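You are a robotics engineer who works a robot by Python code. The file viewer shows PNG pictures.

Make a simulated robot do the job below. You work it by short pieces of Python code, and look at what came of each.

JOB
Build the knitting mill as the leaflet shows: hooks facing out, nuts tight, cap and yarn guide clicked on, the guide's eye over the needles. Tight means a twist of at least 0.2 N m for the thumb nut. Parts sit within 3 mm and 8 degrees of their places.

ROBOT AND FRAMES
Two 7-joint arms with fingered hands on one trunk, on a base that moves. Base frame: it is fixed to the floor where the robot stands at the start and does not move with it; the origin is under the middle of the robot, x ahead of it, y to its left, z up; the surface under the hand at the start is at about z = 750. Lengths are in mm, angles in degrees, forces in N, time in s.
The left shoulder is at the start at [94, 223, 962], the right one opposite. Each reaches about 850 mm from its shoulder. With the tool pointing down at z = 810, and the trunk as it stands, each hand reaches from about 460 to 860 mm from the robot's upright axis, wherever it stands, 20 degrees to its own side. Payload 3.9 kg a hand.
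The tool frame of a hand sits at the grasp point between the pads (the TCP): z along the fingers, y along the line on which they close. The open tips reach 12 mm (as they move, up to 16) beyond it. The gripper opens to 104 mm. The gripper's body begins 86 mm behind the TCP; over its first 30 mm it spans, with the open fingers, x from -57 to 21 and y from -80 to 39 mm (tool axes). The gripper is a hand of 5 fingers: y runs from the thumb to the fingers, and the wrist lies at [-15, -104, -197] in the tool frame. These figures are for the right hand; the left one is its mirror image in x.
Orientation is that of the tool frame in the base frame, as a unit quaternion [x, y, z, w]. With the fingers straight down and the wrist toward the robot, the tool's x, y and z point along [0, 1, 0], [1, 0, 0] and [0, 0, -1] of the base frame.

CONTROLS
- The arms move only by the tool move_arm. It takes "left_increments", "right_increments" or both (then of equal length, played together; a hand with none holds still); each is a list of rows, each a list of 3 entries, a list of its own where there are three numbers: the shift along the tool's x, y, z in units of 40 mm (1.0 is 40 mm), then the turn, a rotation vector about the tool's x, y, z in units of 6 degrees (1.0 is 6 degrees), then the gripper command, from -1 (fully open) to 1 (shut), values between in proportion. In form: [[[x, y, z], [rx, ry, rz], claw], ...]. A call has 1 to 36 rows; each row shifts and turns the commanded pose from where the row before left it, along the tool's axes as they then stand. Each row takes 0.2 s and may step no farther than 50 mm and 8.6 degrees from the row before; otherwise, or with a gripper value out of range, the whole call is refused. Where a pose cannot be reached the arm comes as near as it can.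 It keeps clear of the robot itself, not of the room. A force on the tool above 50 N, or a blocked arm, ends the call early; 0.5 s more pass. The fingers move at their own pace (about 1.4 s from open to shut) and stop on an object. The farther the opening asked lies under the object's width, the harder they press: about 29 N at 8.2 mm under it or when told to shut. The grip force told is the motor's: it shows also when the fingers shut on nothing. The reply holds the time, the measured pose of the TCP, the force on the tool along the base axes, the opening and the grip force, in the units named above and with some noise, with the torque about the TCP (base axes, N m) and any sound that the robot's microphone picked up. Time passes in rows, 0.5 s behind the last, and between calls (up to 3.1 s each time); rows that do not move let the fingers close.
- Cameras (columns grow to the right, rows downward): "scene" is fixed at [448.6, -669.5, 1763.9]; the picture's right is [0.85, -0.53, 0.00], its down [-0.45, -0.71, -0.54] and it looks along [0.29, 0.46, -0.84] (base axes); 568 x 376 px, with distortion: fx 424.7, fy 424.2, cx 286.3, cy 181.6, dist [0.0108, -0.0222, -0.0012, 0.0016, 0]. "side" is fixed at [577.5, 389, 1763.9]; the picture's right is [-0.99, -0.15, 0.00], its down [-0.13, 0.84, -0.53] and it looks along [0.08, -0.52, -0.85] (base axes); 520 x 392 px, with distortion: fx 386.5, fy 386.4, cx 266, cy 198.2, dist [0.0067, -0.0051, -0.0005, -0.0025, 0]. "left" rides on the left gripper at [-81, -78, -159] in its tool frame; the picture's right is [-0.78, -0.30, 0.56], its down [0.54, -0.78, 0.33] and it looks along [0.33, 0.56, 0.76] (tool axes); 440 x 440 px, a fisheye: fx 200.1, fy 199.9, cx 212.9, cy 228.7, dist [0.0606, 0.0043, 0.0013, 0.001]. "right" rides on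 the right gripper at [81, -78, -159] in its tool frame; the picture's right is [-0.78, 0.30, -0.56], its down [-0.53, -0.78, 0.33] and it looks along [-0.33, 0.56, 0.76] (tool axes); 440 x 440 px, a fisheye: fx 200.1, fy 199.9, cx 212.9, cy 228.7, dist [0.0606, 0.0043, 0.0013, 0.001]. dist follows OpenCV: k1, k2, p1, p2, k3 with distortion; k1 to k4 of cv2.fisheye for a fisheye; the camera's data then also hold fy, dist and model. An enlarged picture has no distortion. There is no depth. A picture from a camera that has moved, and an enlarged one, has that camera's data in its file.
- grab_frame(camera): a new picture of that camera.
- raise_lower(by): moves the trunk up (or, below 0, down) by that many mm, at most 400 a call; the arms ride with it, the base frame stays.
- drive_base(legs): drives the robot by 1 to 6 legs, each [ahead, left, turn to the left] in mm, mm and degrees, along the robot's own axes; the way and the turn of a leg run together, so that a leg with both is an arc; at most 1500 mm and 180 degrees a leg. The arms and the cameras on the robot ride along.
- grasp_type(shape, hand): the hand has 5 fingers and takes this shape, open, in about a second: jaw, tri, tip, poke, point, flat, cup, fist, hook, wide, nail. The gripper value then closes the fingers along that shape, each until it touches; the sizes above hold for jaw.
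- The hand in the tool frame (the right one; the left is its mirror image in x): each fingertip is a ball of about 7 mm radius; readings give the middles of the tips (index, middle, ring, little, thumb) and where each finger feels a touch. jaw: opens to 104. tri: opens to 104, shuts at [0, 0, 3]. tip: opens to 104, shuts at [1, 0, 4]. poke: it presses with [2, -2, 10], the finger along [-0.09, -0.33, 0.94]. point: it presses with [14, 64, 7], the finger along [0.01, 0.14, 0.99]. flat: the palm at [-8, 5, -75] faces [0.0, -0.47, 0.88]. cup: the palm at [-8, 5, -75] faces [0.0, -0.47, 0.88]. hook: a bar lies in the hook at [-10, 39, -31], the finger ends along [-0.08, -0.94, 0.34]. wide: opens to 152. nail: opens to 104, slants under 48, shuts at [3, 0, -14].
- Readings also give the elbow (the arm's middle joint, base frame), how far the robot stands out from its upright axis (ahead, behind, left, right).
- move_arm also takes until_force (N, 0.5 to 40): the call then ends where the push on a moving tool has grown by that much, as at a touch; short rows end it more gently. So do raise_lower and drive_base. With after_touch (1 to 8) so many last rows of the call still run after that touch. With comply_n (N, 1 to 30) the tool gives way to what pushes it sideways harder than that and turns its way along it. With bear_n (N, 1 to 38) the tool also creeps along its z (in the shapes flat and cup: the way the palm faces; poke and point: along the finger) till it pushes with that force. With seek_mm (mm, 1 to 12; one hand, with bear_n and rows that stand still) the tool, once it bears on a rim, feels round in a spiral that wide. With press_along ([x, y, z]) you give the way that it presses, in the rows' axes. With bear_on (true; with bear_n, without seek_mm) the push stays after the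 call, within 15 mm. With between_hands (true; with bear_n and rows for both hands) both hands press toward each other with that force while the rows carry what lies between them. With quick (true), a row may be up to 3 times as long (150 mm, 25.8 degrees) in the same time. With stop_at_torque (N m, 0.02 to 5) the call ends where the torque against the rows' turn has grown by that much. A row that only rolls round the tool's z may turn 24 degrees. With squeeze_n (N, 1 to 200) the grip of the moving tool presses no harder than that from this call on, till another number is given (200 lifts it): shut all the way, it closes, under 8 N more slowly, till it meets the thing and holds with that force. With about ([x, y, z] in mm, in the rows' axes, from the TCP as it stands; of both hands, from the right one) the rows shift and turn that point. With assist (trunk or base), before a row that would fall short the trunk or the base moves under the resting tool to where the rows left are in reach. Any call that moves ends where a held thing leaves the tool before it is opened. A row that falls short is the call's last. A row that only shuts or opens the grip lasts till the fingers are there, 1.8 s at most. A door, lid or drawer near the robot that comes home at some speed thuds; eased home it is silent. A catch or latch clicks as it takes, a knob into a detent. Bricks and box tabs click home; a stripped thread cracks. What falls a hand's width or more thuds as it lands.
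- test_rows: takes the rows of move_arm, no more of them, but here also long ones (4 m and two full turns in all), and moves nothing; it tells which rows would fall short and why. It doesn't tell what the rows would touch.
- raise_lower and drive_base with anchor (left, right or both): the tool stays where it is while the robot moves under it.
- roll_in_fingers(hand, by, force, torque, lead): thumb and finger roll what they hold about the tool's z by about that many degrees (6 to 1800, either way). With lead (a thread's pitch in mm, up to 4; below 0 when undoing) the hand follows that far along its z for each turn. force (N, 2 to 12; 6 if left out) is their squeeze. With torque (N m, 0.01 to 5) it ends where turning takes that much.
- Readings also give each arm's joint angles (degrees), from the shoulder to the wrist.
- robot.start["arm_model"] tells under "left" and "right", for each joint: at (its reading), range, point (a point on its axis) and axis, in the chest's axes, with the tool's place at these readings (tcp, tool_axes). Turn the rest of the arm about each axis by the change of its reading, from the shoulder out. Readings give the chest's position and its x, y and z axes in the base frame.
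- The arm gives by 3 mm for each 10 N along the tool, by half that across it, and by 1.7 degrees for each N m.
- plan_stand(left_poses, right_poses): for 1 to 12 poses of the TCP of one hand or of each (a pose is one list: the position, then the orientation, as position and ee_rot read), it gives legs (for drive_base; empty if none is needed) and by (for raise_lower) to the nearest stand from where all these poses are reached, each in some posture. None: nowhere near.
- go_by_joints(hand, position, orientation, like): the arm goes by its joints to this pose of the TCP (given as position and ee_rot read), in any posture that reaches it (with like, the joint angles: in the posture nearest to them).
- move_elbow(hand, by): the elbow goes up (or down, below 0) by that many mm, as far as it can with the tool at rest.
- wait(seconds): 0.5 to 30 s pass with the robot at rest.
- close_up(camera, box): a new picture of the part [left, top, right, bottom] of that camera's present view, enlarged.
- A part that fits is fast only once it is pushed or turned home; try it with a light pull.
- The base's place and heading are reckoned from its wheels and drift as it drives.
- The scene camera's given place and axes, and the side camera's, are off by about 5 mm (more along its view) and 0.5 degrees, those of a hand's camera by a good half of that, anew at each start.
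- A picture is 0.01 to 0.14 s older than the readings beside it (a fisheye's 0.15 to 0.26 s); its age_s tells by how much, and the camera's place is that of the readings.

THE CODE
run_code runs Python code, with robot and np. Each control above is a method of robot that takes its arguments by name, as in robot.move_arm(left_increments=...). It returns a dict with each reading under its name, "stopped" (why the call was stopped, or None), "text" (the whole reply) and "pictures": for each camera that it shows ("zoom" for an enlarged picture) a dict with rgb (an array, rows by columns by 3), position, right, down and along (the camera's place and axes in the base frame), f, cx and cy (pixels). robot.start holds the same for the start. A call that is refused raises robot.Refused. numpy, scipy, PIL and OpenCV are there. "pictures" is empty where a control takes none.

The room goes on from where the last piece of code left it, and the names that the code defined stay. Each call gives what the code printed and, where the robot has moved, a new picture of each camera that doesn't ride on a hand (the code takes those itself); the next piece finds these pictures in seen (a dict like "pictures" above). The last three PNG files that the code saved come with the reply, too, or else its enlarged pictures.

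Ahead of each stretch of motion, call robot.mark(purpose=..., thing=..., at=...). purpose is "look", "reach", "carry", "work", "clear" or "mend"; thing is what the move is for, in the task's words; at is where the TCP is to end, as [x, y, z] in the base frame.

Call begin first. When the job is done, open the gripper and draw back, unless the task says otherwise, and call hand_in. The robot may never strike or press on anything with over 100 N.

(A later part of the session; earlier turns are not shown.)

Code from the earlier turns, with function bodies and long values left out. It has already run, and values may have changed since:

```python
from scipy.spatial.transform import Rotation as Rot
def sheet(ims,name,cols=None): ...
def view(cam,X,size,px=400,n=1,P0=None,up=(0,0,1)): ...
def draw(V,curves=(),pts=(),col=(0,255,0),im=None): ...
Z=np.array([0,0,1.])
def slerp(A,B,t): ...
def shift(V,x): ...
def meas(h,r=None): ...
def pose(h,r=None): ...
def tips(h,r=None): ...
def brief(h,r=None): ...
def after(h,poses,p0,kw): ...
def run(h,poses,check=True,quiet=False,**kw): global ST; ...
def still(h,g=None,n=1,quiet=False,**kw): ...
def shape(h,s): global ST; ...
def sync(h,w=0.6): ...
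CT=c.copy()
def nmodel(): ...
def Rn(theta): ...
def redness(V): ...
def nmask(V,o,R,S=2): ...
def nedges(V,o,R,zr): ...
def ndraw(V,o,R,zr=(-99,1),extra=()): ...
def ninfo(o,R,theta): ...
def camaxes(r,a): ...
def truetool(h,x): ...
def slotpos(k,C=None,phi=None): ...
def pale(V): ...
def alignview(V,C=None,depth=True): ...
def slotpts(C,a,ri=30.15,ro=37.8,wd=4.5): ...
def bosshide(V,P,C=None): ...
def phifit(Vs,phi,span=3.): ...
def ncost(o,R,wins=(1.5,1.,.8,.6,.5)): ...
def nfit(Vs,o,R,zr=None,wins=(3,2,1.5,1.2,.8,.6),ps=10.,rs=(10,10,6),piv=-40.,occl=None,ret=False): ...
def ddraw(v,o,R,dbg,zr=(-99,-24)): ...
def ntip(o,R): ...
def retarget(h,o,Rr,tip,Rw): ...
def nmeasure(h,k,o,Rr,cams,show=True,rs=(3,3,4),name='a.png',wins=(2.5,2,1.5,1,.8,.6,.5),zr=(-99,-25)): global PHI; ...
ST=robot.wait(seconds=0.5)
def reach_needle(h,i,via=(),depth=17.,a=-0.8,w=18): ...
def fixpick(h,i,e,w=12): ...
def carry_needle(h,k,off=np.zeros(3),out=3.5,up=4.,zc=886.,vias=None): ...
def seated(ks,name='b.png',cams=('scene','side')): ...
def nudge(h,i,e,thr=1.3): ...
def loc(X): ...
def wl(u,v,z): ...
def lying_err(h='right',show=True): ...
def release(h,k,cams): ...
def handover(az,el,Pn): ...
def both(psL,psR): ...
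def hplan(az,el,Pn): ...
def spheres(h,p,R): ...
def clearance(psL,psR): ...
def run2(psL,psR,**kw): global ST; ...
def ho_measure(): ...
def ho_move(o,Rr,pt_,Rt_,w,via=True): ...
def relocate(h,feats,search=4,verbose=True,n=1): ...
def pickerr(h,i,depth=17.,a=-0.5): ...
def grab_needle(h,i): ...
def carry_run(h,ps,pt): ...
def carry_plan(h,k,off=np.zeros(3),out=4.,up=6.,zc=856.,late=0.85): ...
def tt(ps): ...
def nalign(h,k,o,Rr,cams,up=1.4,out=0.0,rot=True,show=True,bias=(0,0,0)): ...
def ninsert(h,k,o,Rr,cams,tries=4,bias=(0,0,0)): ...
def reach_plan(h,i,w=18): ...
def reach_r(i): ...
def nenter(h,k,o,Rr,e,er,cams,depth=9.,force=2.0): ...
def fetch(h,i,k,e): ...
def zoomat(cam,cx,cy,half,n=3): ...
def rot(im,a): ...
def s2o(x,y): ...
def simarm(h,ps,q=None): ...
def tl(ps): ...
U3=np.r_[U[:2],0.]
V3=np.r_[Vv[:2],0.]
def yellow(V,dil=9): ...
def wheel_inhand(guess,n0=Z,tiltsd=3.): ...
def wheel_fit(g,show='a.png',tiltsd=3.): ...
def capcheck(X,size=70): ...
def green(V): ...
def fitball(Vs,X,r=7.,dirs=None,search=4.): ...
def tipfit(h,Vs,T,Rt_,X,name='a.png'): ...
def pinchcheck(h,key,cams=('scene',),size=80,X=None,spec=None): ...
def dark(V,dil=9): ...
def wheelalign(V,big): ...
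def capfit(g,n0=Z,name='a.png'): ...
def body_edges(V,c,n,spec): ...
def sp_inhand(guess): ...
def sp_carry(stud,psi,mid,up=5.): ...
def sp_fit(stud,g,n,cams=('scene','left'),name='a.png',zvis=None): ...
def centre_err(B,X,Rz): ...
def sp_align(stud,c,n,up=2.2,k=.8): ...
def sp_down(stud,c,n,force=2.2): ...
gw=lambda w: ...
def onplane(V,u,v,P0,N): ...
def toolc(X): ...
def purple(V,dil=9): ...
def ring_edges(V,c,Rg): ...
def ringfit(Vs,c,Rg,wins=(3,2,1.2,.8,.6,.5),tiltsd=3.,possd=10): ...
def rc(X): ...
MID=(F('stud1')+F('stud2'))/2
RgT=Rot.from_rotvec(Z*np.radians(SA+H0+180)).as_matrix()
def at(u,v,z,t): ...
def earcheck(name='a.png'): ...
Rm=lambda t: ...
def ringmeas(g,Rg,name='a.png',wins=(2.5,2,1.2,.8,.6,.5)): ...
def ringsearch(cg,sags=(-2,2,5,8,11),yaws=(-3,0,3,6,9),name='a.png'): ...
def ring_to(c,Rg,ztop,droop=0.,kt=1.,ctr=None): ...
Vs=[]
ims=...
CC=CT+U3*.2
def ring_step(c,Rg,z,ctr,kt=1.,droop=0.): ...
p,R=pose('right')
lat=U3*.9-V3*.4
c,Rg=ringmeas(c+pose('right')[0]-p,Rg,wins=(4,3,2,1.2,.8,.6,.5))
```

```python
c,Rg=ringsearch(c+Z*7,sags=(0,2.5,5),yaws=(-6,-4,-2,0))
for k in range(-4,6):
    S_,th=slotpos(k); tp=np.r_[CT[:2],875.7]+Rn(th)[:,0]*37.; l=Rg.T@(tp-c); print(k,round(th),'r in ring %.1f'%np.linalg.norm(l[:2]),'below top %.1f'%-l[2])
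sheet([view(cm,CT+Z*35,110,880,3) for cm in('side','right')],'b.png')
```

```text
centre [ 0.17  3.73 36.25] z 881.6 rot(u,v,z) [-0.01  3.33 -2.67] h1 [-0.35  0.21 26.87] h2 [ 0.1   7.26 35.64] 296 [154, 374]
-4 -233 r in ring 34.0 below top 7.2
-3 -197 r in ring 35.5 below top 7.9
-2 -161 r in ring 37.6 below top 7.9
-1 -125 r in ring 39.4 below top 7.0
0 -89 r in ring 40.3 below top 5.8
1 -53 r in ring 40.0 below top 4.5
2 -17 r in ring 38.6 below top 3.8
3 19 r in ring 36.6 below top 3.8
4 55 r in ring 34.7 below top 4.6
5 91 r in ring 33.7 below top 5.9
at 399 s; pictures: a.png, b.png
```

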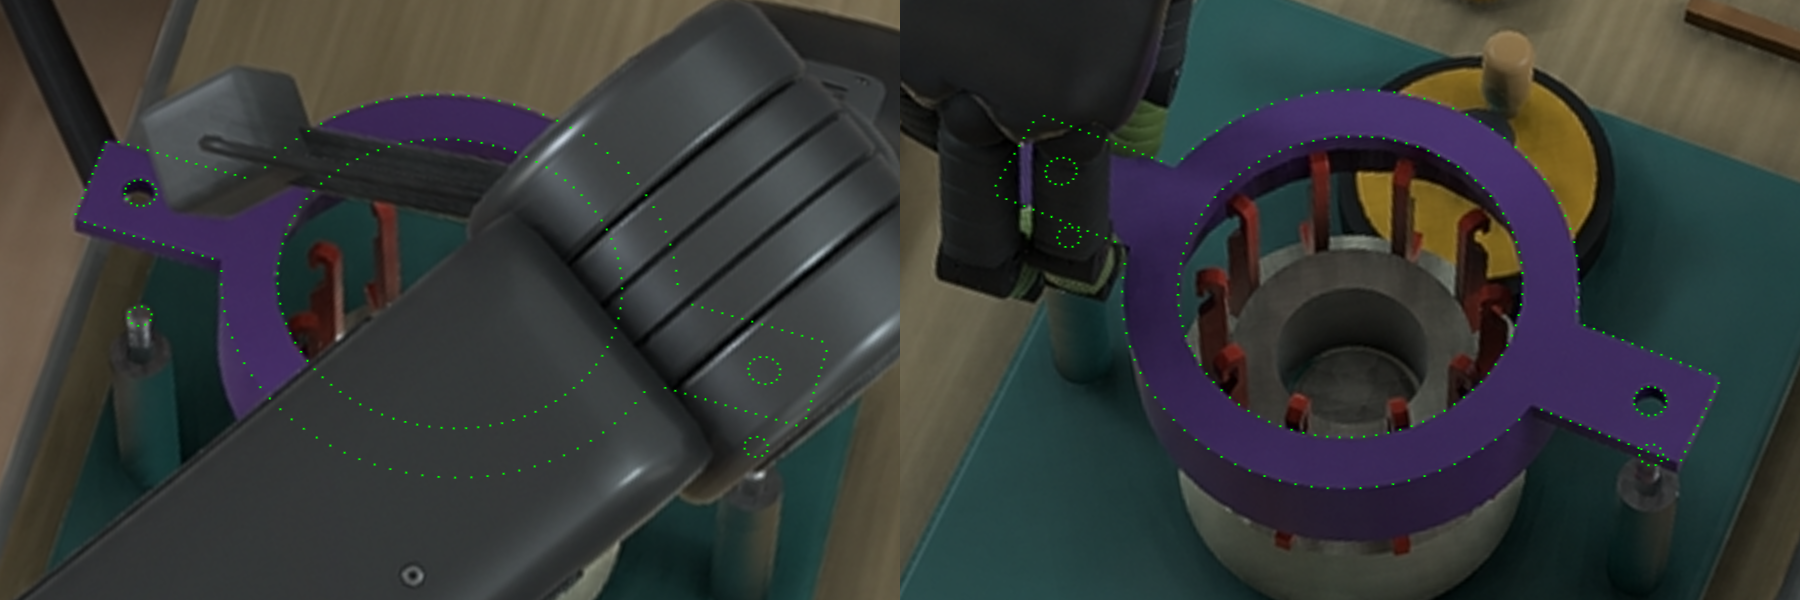

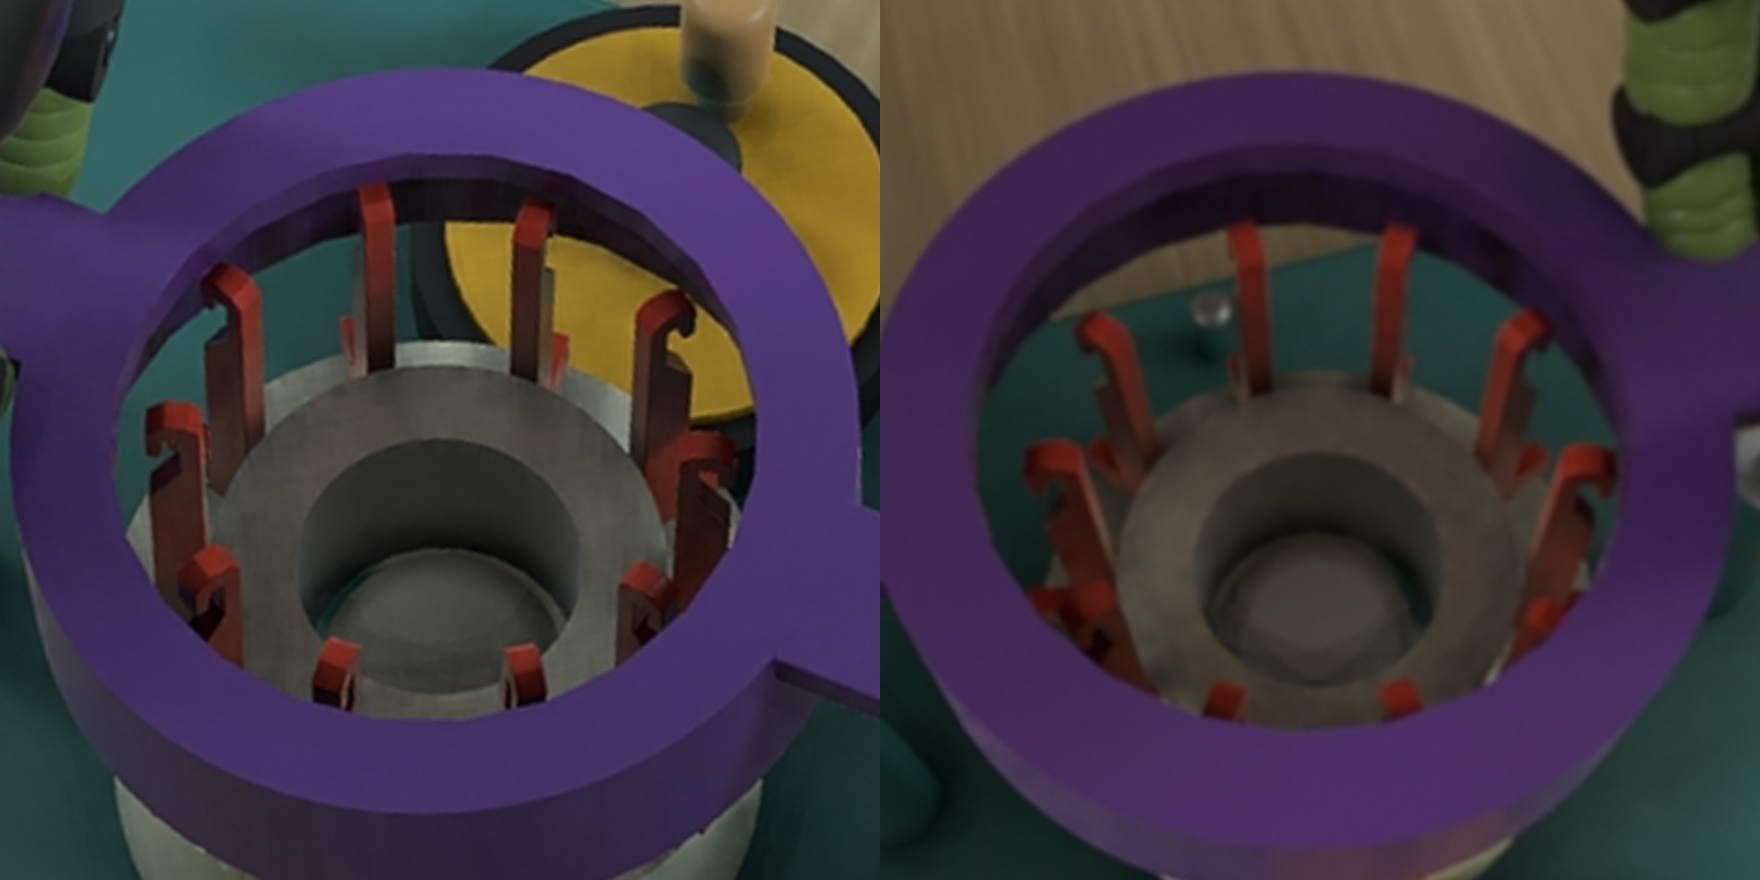

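```python
p,R=pose('right'); robot.mark(purpose='mend',thing='cam ring',at=(p+Z*5).tolist())
R2=Rot.from_rotvec(Z*np.radians(2.5)).as_matrix()@R; pn=p+Z*4.6+U3*.55+V3*.3
run('right',[(p+Z*3,R,1.),(pn,slerp(R,R2,.6),1.)]+[(pn,R2,1.)]*3); print(ST['right_fingertips'])
c,Rg=ringsearch(c,sags=(-1,1.5),yaws=(-2.5,0,2.5)); print('vs cylinder',loc(c)-loc(CC))
sheet([view(cm,CT+Z*35,110,880,3) for cm in('side','right')],'b.png')
```

```text
right t 399.7 p [ 618.2 -113.2  881.5] psi 91.4 z [ 1.1 -0.2] F [-0.5, -0.2, -0.8] [-0.25, -0.05, -0.75] T [-0.03, -0.1, -0.01] w 15.5 gf 28.4 ['right_touch: [[8.3, 12.3, 4.1], [-7.2, 11.9, 3.4], -, -, [0.4, -12.3, 2.1]]']
   meas-cmd [ 3.16  1.55 -0.16] [-0.44 -0.23 -0.03] rows 5
[[8.2, 15.9, 3.6], [-8.7, 15.9, 3.2], [-24.9, -3.7, -66.1], [-36.5, -5.9, -70.0], [0.7, -16.6, 2.4]]
  centre [ 0.8   1.78 34.43] z 879.8 rot(u,v,z) [ 0.35 -1.42 -0.26] h1 [ 0.89  1.46 31.31] h2 [ 0.96  2.16 27.56] 295 [151, 397]
vs cylinder [ 0.15  1.31 41.56]
at 400 s; pictures: scene, side, a.png, b.png
```

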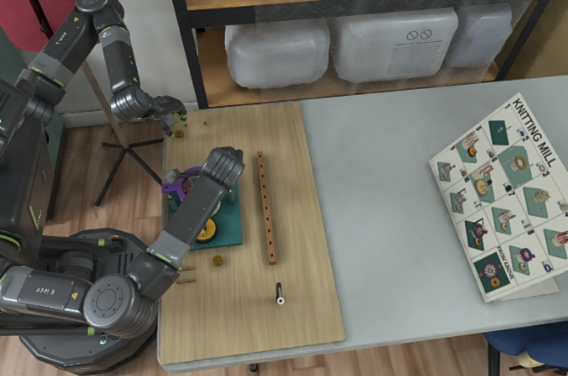

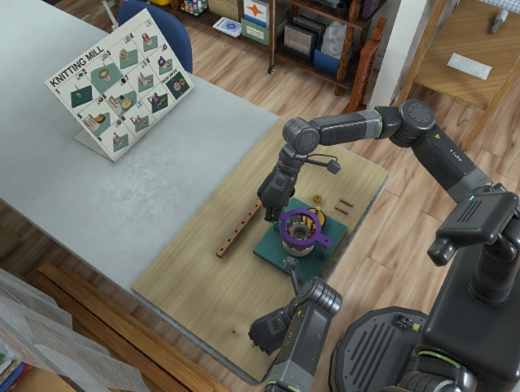

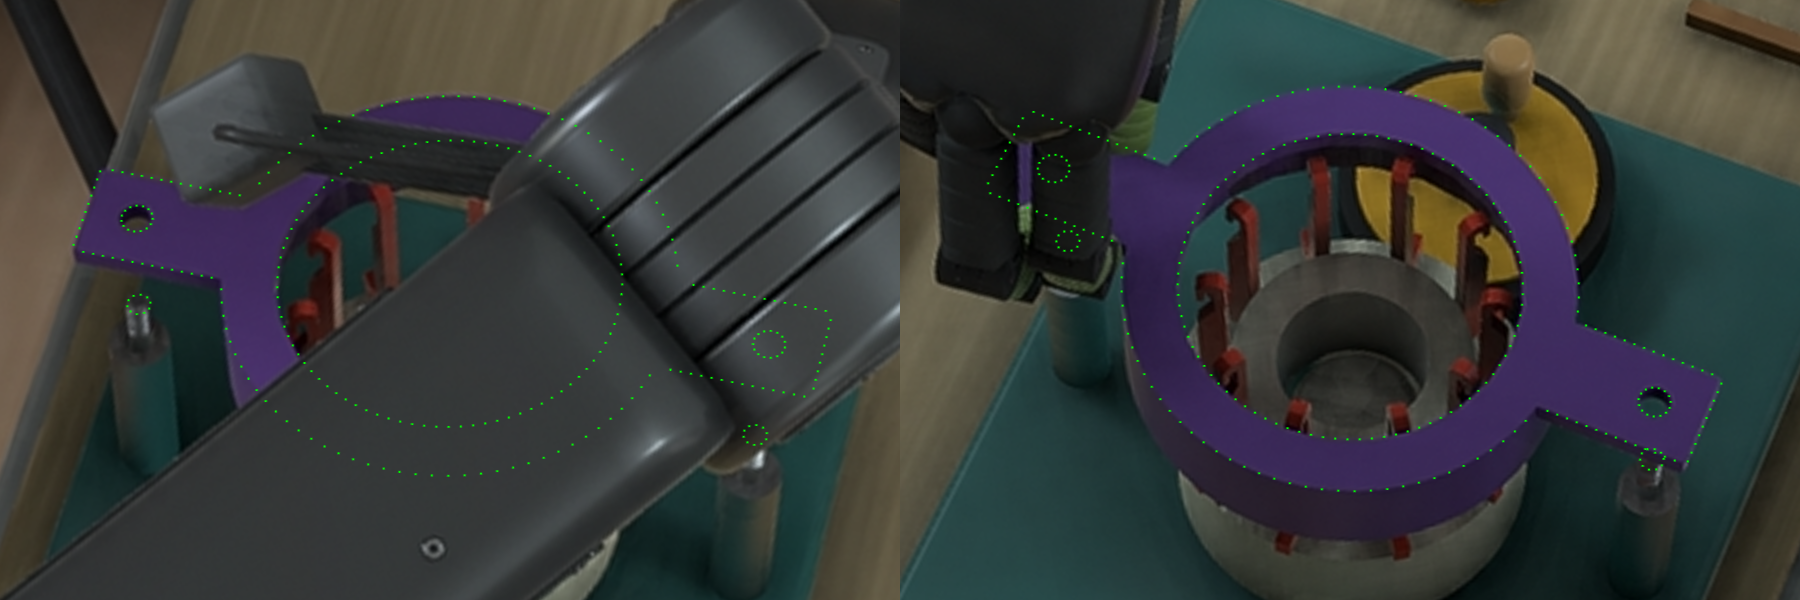

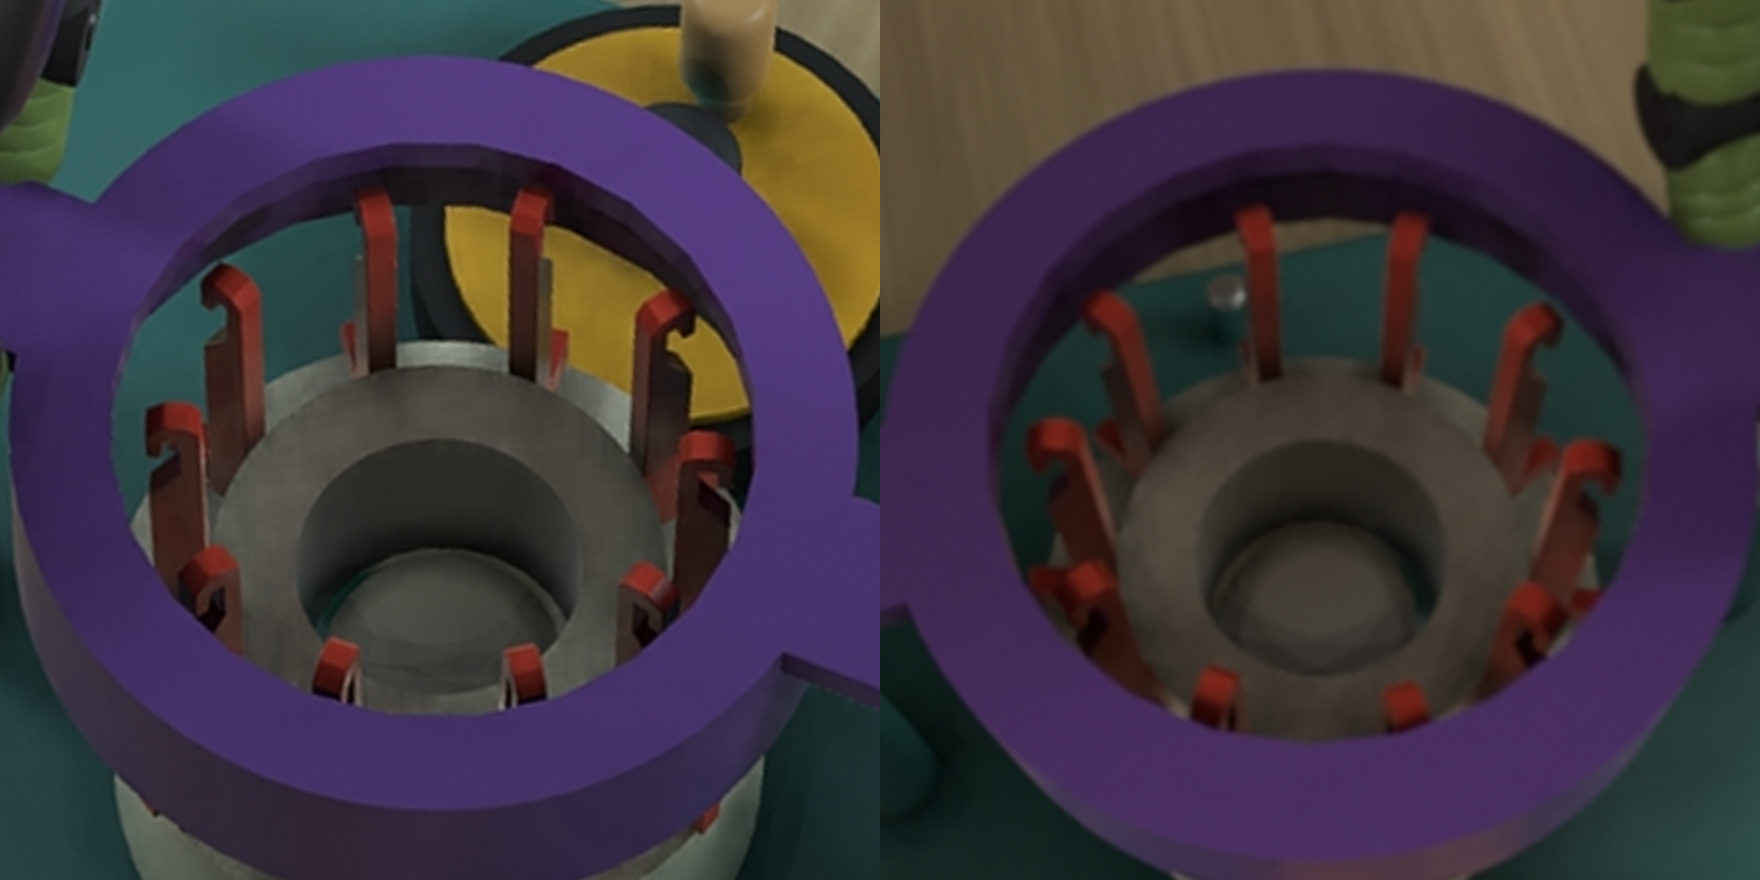

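```python
p,R=pose('right'); lat=-V3*1.1-U3*.1
robot.mark(purpose='carry',thing='cam ring',at=(p-Z*48).tolist())
run('right',[(p+lat-Z*d,R,1.) for d in(.4,1.2,2.2,3.2,4.4,5.8,7,7)],until_force=1.6); print(ST['right_fingertips'])
c,Rg=ringsearch(c-Z*7,sags=(-1.5,1.5,4.5),yaws=(-3,0,3)); print('vs cylinder',loc(c)-loc(CC))
```

```text
right t 401.5 p [ 617.8 -112.9  875.6] psi 91.4 z [ 1.1 -0.1] F [-0.2, -0.5, -1.0]  T [-0.05, -0.07, -0.03] w 14.9 gf 27.9 ['right_touch: [[6.9, 11.9, 3.8], [-10.1, 12.2, 3.9], -, -, [-0.2, -12.3, 2.1]]']
   meas-cmd [3.31 2.81 0.94] [-0.32 -0.25 -0.03] rows 8
[[6.9, 15.5, 4.2], [-10.2, 16.5, 3.7], [-24.9, -3.7, -66.1], [-36.5, -5.9, -70.0], [0.5, -16.0, 3.7]]
  centre [ 1.19  0.77 27.52] z 872.8 rot(u,v,z) [-0.01 -1.96 -0.7 ] h1 [ 1.3  -0.15 25.11] h2 [ 1.42  1.69 19.93] 298 [152, 402]
vs cylinder [ 0.54  0.31 34.65]
at 402 s; pictures: scene, side, a.png
```

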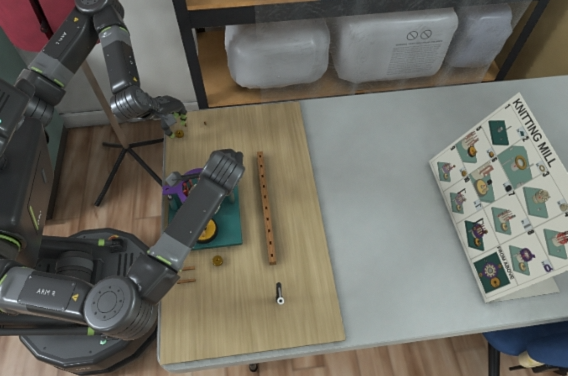

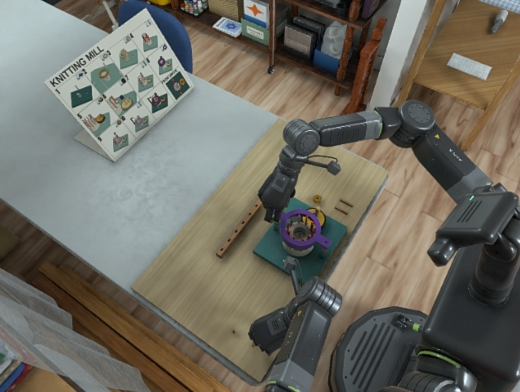

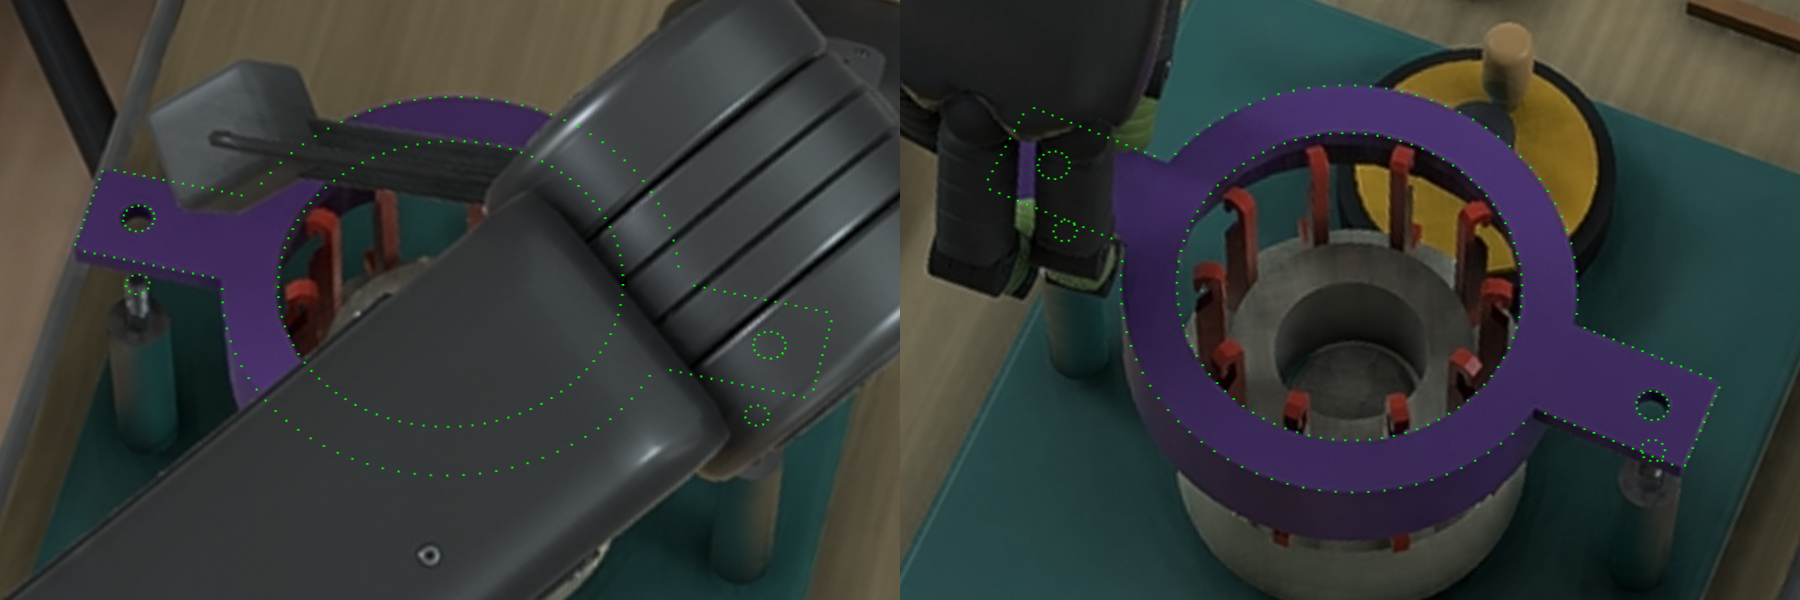

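```python
p,R=pose('right'); pn,Rn_,cn,Rgn=ring_to(c,Rg,853.6,kt=.9); d=pn-p; print(loc(pn)-loc(p))
ts=(.1,.2,.32,.45,.6,.75,.88,1,1); ps=[(p+d*[min(1,t*3),min(1,t*3),t],slerp(R,Rn_,min(1,t*2)),1.) for t in ts]
run('right',ps,until_force=1.8); print(ST['right_fingertips'])
c,Rg=ringsearch(cn+pose('right')[0]-pn,sags=(-1.5,0,2,5),yaws=(-2.5,0,2.5))
```

```text
[ -1.13   0.01 -21.23]
right t 403.5 p [ 615.8 -114.   853. ] psi 92.0 z [-0.4  0.7] F [0.1, 0.0, -0.3]  T [-0.02, -0.01, -0.03] w 15.3 gf 28.3 ['right_touch: [[7.0, 12.2, 3.3], [-10.6, 12.8, 4.1], -, -, [-1.7, -11.7, 3.0]]']
   meas-cmd [ 2.33  1.22 -0.43] [-0.27 -0.26 -0.13] rows 9
[[6.9, 15.5, 4.2], [-10.2, 17.3, 4.3], [-24.9, -3.7, -66.1], [-36.5, -5.9, -70.0], [-2.7, -16.2, 3.1]]
  centre [ 1.04 -4.06  8.25] z 853.6 rot(u,v,z) [-0.7   0.51  3.66] h1 [0.84 0.7  2.56] h2 [ 1.15 -8.95  3.94] 298 [165, 383]
at 404 s; pictures: scene, side, a.png
```

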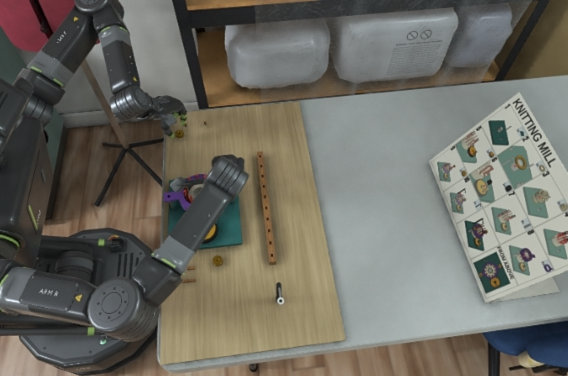

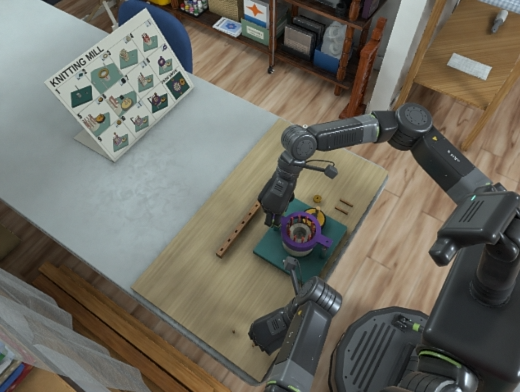

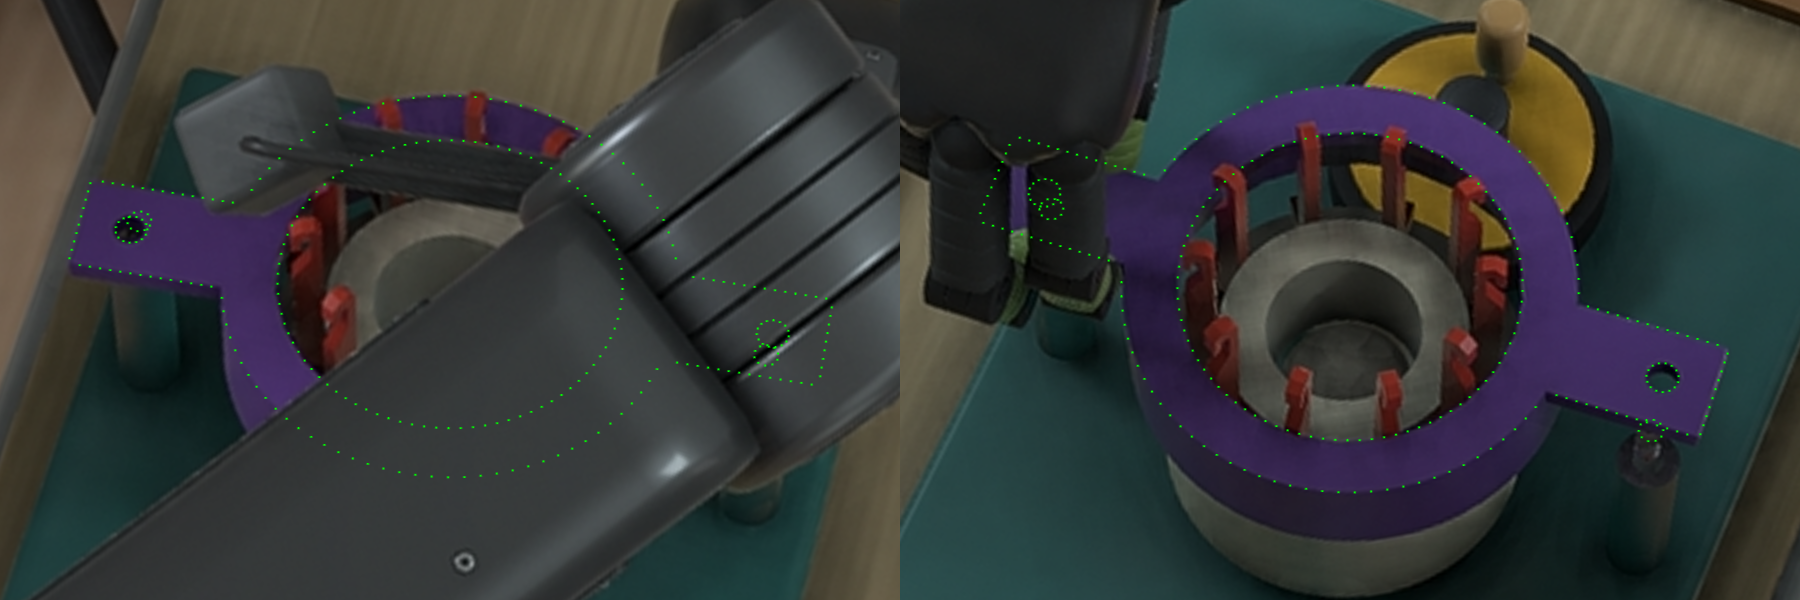

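```python
p,R=pose('right'); pn,Rn_,cn,Rgn=ring_to(c,Rg,852.8,kt=.7); d=pn-p; print(loc(pn)-loc(p))
run('right',[(p+d*t,slerp(R,Rn_,t),1.) for t in(.35,.7,1,1,1)]); print(ST['right_fingertips'])
c,Rg=ringsearch(cn,sags=(-1.5,1),yaws=(-3,0,3))
```

```text
[-1.07  0.   -0.38]
right t 404.6 p [ 614.8 -113.8  853.3] psi 88.3 z [-0.2  1.2] F [0.3, -0.6, -0.7] [-0.12, 0.14, -1.1] T [-0.01, -0.04, 0.01] w 14.3 gf 28.1 ['right_touch: [[7.6, 11.8, 3.8], [-10.6, 13.2, 4.5], -, -, [-2.2, -11.5, 3.1]]']
   meas-cmd [2.3  0.97 0.25] [-0.05  0.07 -0.09] rows 5
[[8.7, 15.9, 4.3], [-9.5, 17.3, 5.4], [-24.9, -3.7, -66.1], [-36.5, -5.9, -70.0], [-2.7, -16.2, 3.1]]
  centre [-0.03 -2.43  7.84] z 853.2 rot(u,v,z) [-0.64  0.52  1.87] h1 [-0.12 -0.02  2.15] h2 [-0.02 -4.95  3.54] 306 [156, 385]
at 405 s; pictures: scene, side, a.png
```

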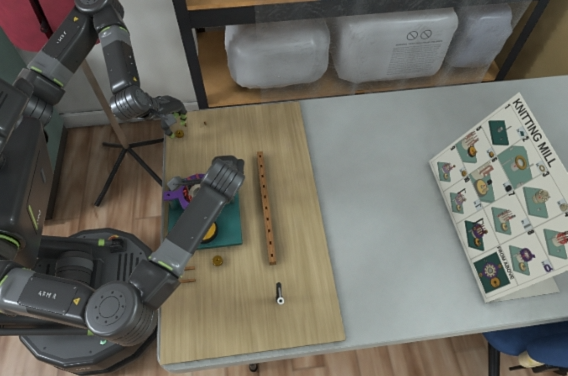

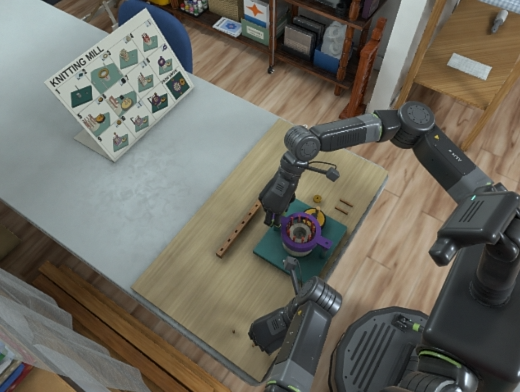

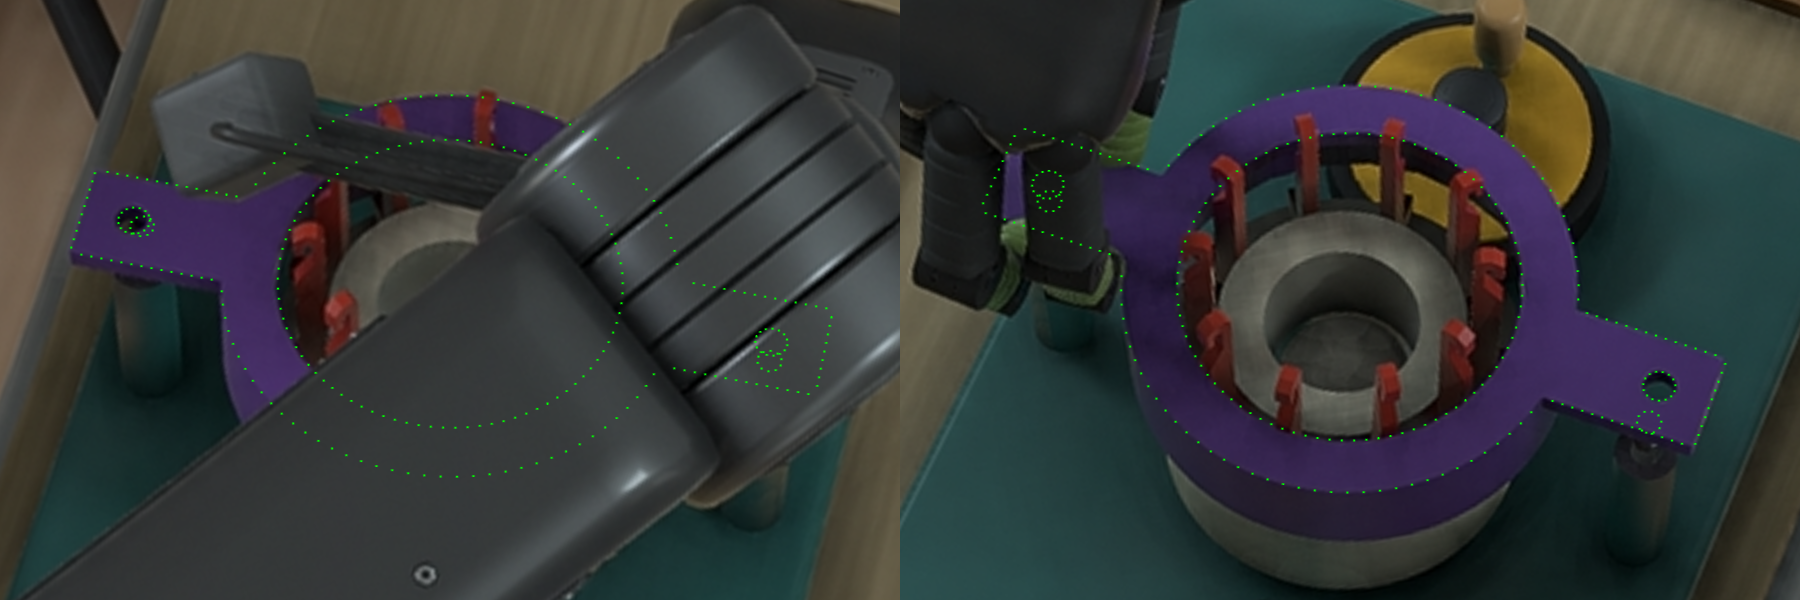

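```python
p,R=pose('right'); pn,Rn_,cn,Rgn=ring_to(c,Rg,852.4,kt=.6); d=pn-p; print(loc(pn)-loc(p))
run('right',[(p+d*t,slerp(R,Rn_,t),1.) for t in(.5,1,1,1)]); print(ST['right_fingertips'])
c,Rg=ringsearch(cn,sags=(-1.5,1),yaws=(-3,0,3))
```

```text
[-0.01  0.36 -0.43]
right t 405.5 p [ 614.6 -113.2  852.4] psi 86.7 z [0.4 1.2] F [0.5, -0.1, -1.2] [0.1, -0.26, -1.08] T [-0.02, -0.08, 0.05] w 14.8 gf 27.2 ['right_touch: [[7.3, 12.2, 3.8], [-10.5, 12.8, 4.0], -, -, [-0.6, -12.2, 3.4]]']
   meas-cmd [ 1.96  1.24 -0.22] [-0.29 -0.04  0.1 ] rows 4
[[8.7, 15.9, 4.3], [-10.3, 17.4, 3.7], [-24.9, -3.7, -66.1], [-36.5, -5.9, -70.0], [-2.2, -15.7, 2.5]]
  centre [-0.18  0.43  6.36] z 851.7 rot(u,v,z) [-0.09 -1.04 -0.37] h1 [-0.11 -0.07  2.74] h2 [-0.06  0.91 -0.03] 304 [162, 388]
at 406 s; pictures: scene, side, a.png
```

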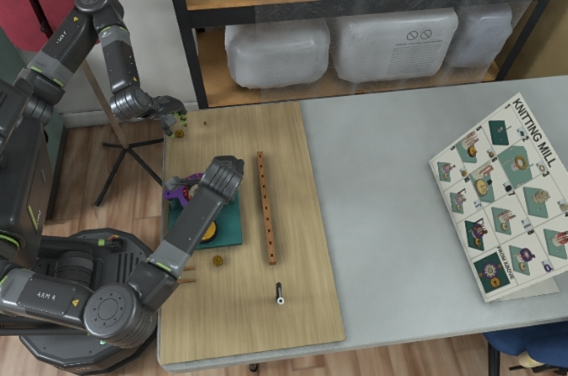

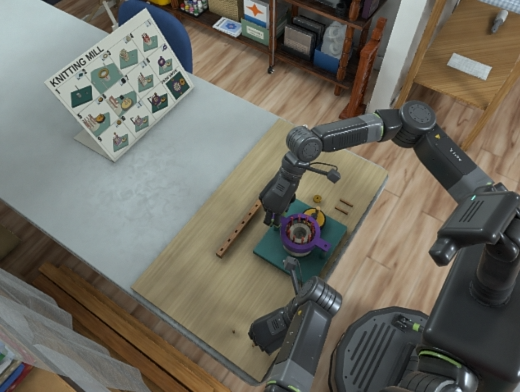

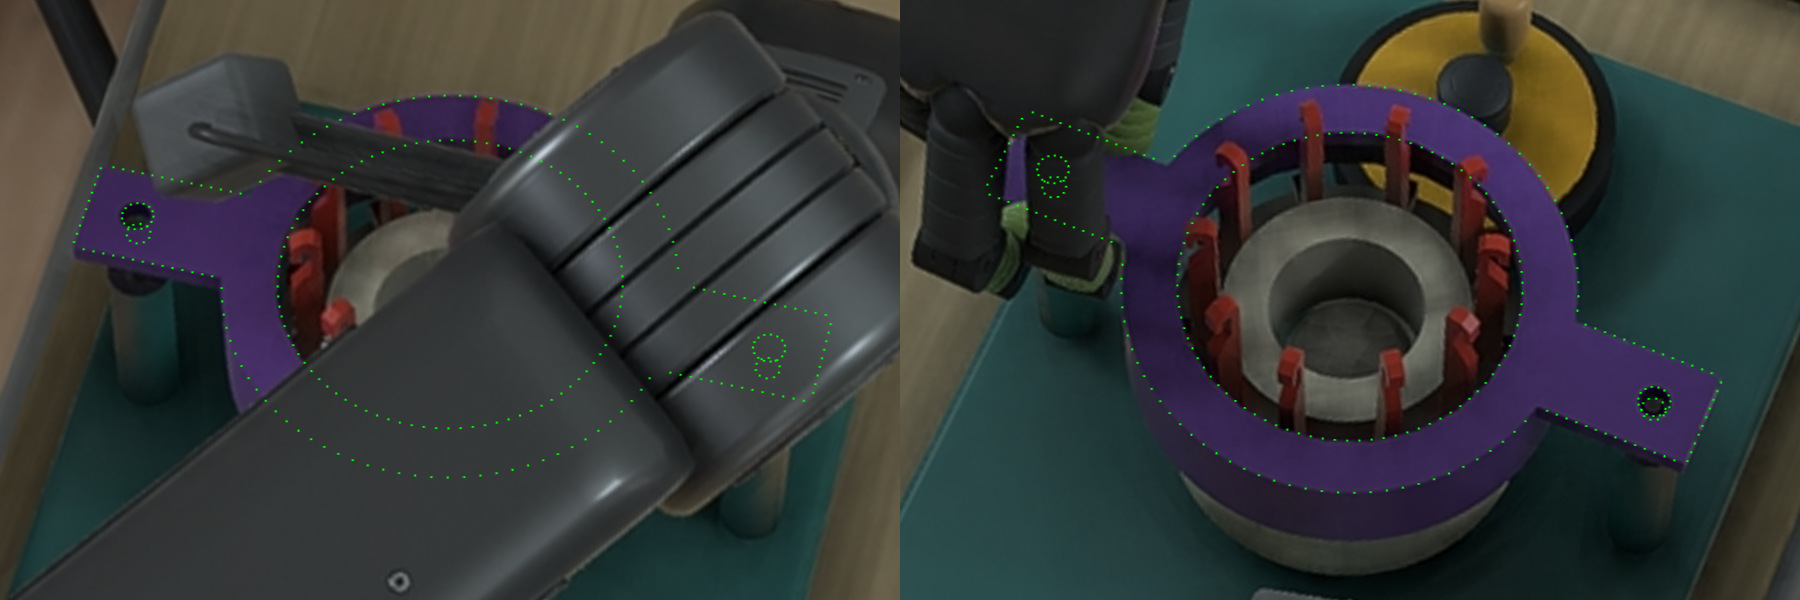

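```python
p,R=pose('right'); R2=Rot.from_rotvec(Z*np.radians(.2)).as_matrix()@R
ps=[(p-Z*d,R2,1.) for d in(1,2,3,4,5.5,7.2,9,9)]
run('right',ps,until_force=2); print(ST['right_fingertips'])
c,Rg=ringsearch(c+pose('right')[0]-p,sags=(-1,1.5,4),yaws=(-1,1))
```

```text
right t 407.5 p [ 615.6 -113.1  843.7] psi 86.9 z [0.5 1.2] F [-0.6, -0.9, -0.9]  T [-0.01, -0.03, 0.11] w 15.3 gf 28.1 ['right_touch: [[8.1, 11.0, 4.1], [-11.4, 11.7, 3.9], -, -, [-1.2, -12.5, 3.6]]']
   meas-cmd [2.96 1.34 0.08] [-0.32 -0.16  0.15] rows 8
[[9.3, 15.6, 4.4], [-9.2, 16.2, 3.9], [-24.9, -3.7, -66.1], [-36.5, -5.9, -70.0], [-0.6, -17.5, 2.8]]
  centre [-0.06  0.68 -0.9 ] z 844.4 rot(u,v,z) [ 0.51  0.59 -0.16] h1 [-0.13  0.52 -6.67] h2 [-0.1   0.92 -5.12] 286 [170, 368]
at 408 s; pictures: scene, side, a.png
```

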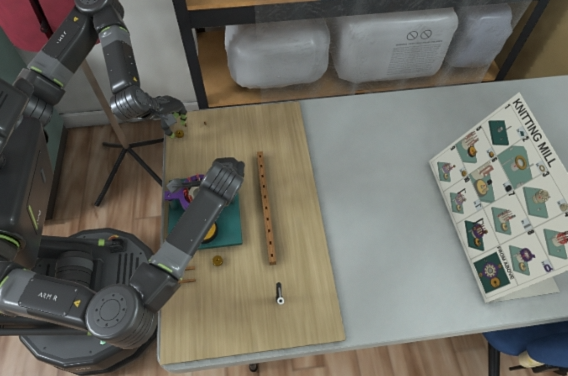

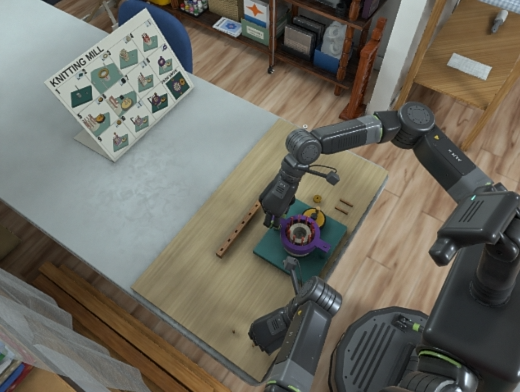

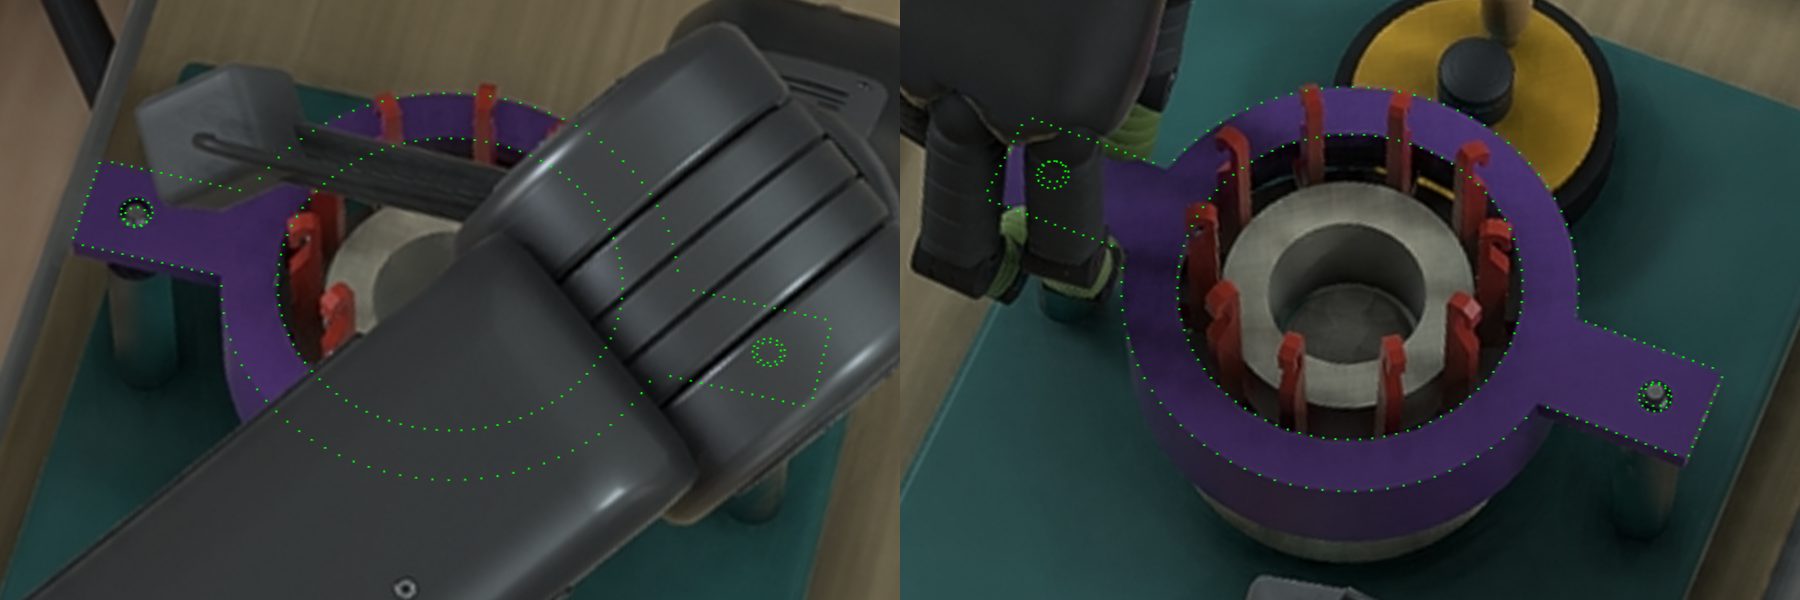

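```python
p,R=pose('right'); Ry=lambda a:Rot.from_rotvec(Z*np.radians(a)).as_matrix()@R
seq=[(1.5,-.3,1.0),(3.2,-.5,1.8),(4.8,-.5,2.2),(5.8,-.9,3.0),(6.6,-.2,2.0),(7.4,-.7,1.2),(8.3,-.5,2.4),(9.3,-.5,2),(10.3,-.5,2),(11.2,-.5,2),(11.8,-.5,2)]
ps=[(p-Z*d+V3*b,Ry(a),1.) for d,b,a in seq]
run('right',ps,until_force=3); print(ST['right_fingertips'],'dz',(pose('right')[0]-p)[2])
c,Rg=ringsearch(c+pose('right')[0]-p,sags=(-1,1.5,4),yaws=(-1,1))
```

```text
right t 409.1 p [ 614.8 -112.9  839.5] psi 88.8 z [0.4 1.2] F [-1.1, -0.9, 1.6]  T [-0.03, -0.07, 0.08] w 15.6 gf 27.8 ['right_touch: [[7.7, 12.3, 2.5], [-10.4, 12.6, 3.9], -, -, [0.0, -12.4, 3.3]]', 'stopped in row 6 (right hand): FORCE; ']
   meas-cmd [2.37 2.   0.  ] [-0.29 -0.07 -0.18] rows 11
[[9.2, 16.1, 4.1], [-9.2, 16.2, 3.9], [-24.9, -3.7, -66.1], [-36.5, -5.9, -70.0], [-0.1, -16.8, 2.8]] dz -4.1224799258261555
  centre [-0.52  0.57 -5.38] z 839.9 rot(u,v,z) [ 0.87  0.11 -0.22] h1 [ -0.53   0.36 -10.52] h2 [ -0.52   0.94 -10.24] 292 [164, 354]
at 409 s; pictures: scene, side, a.png
```

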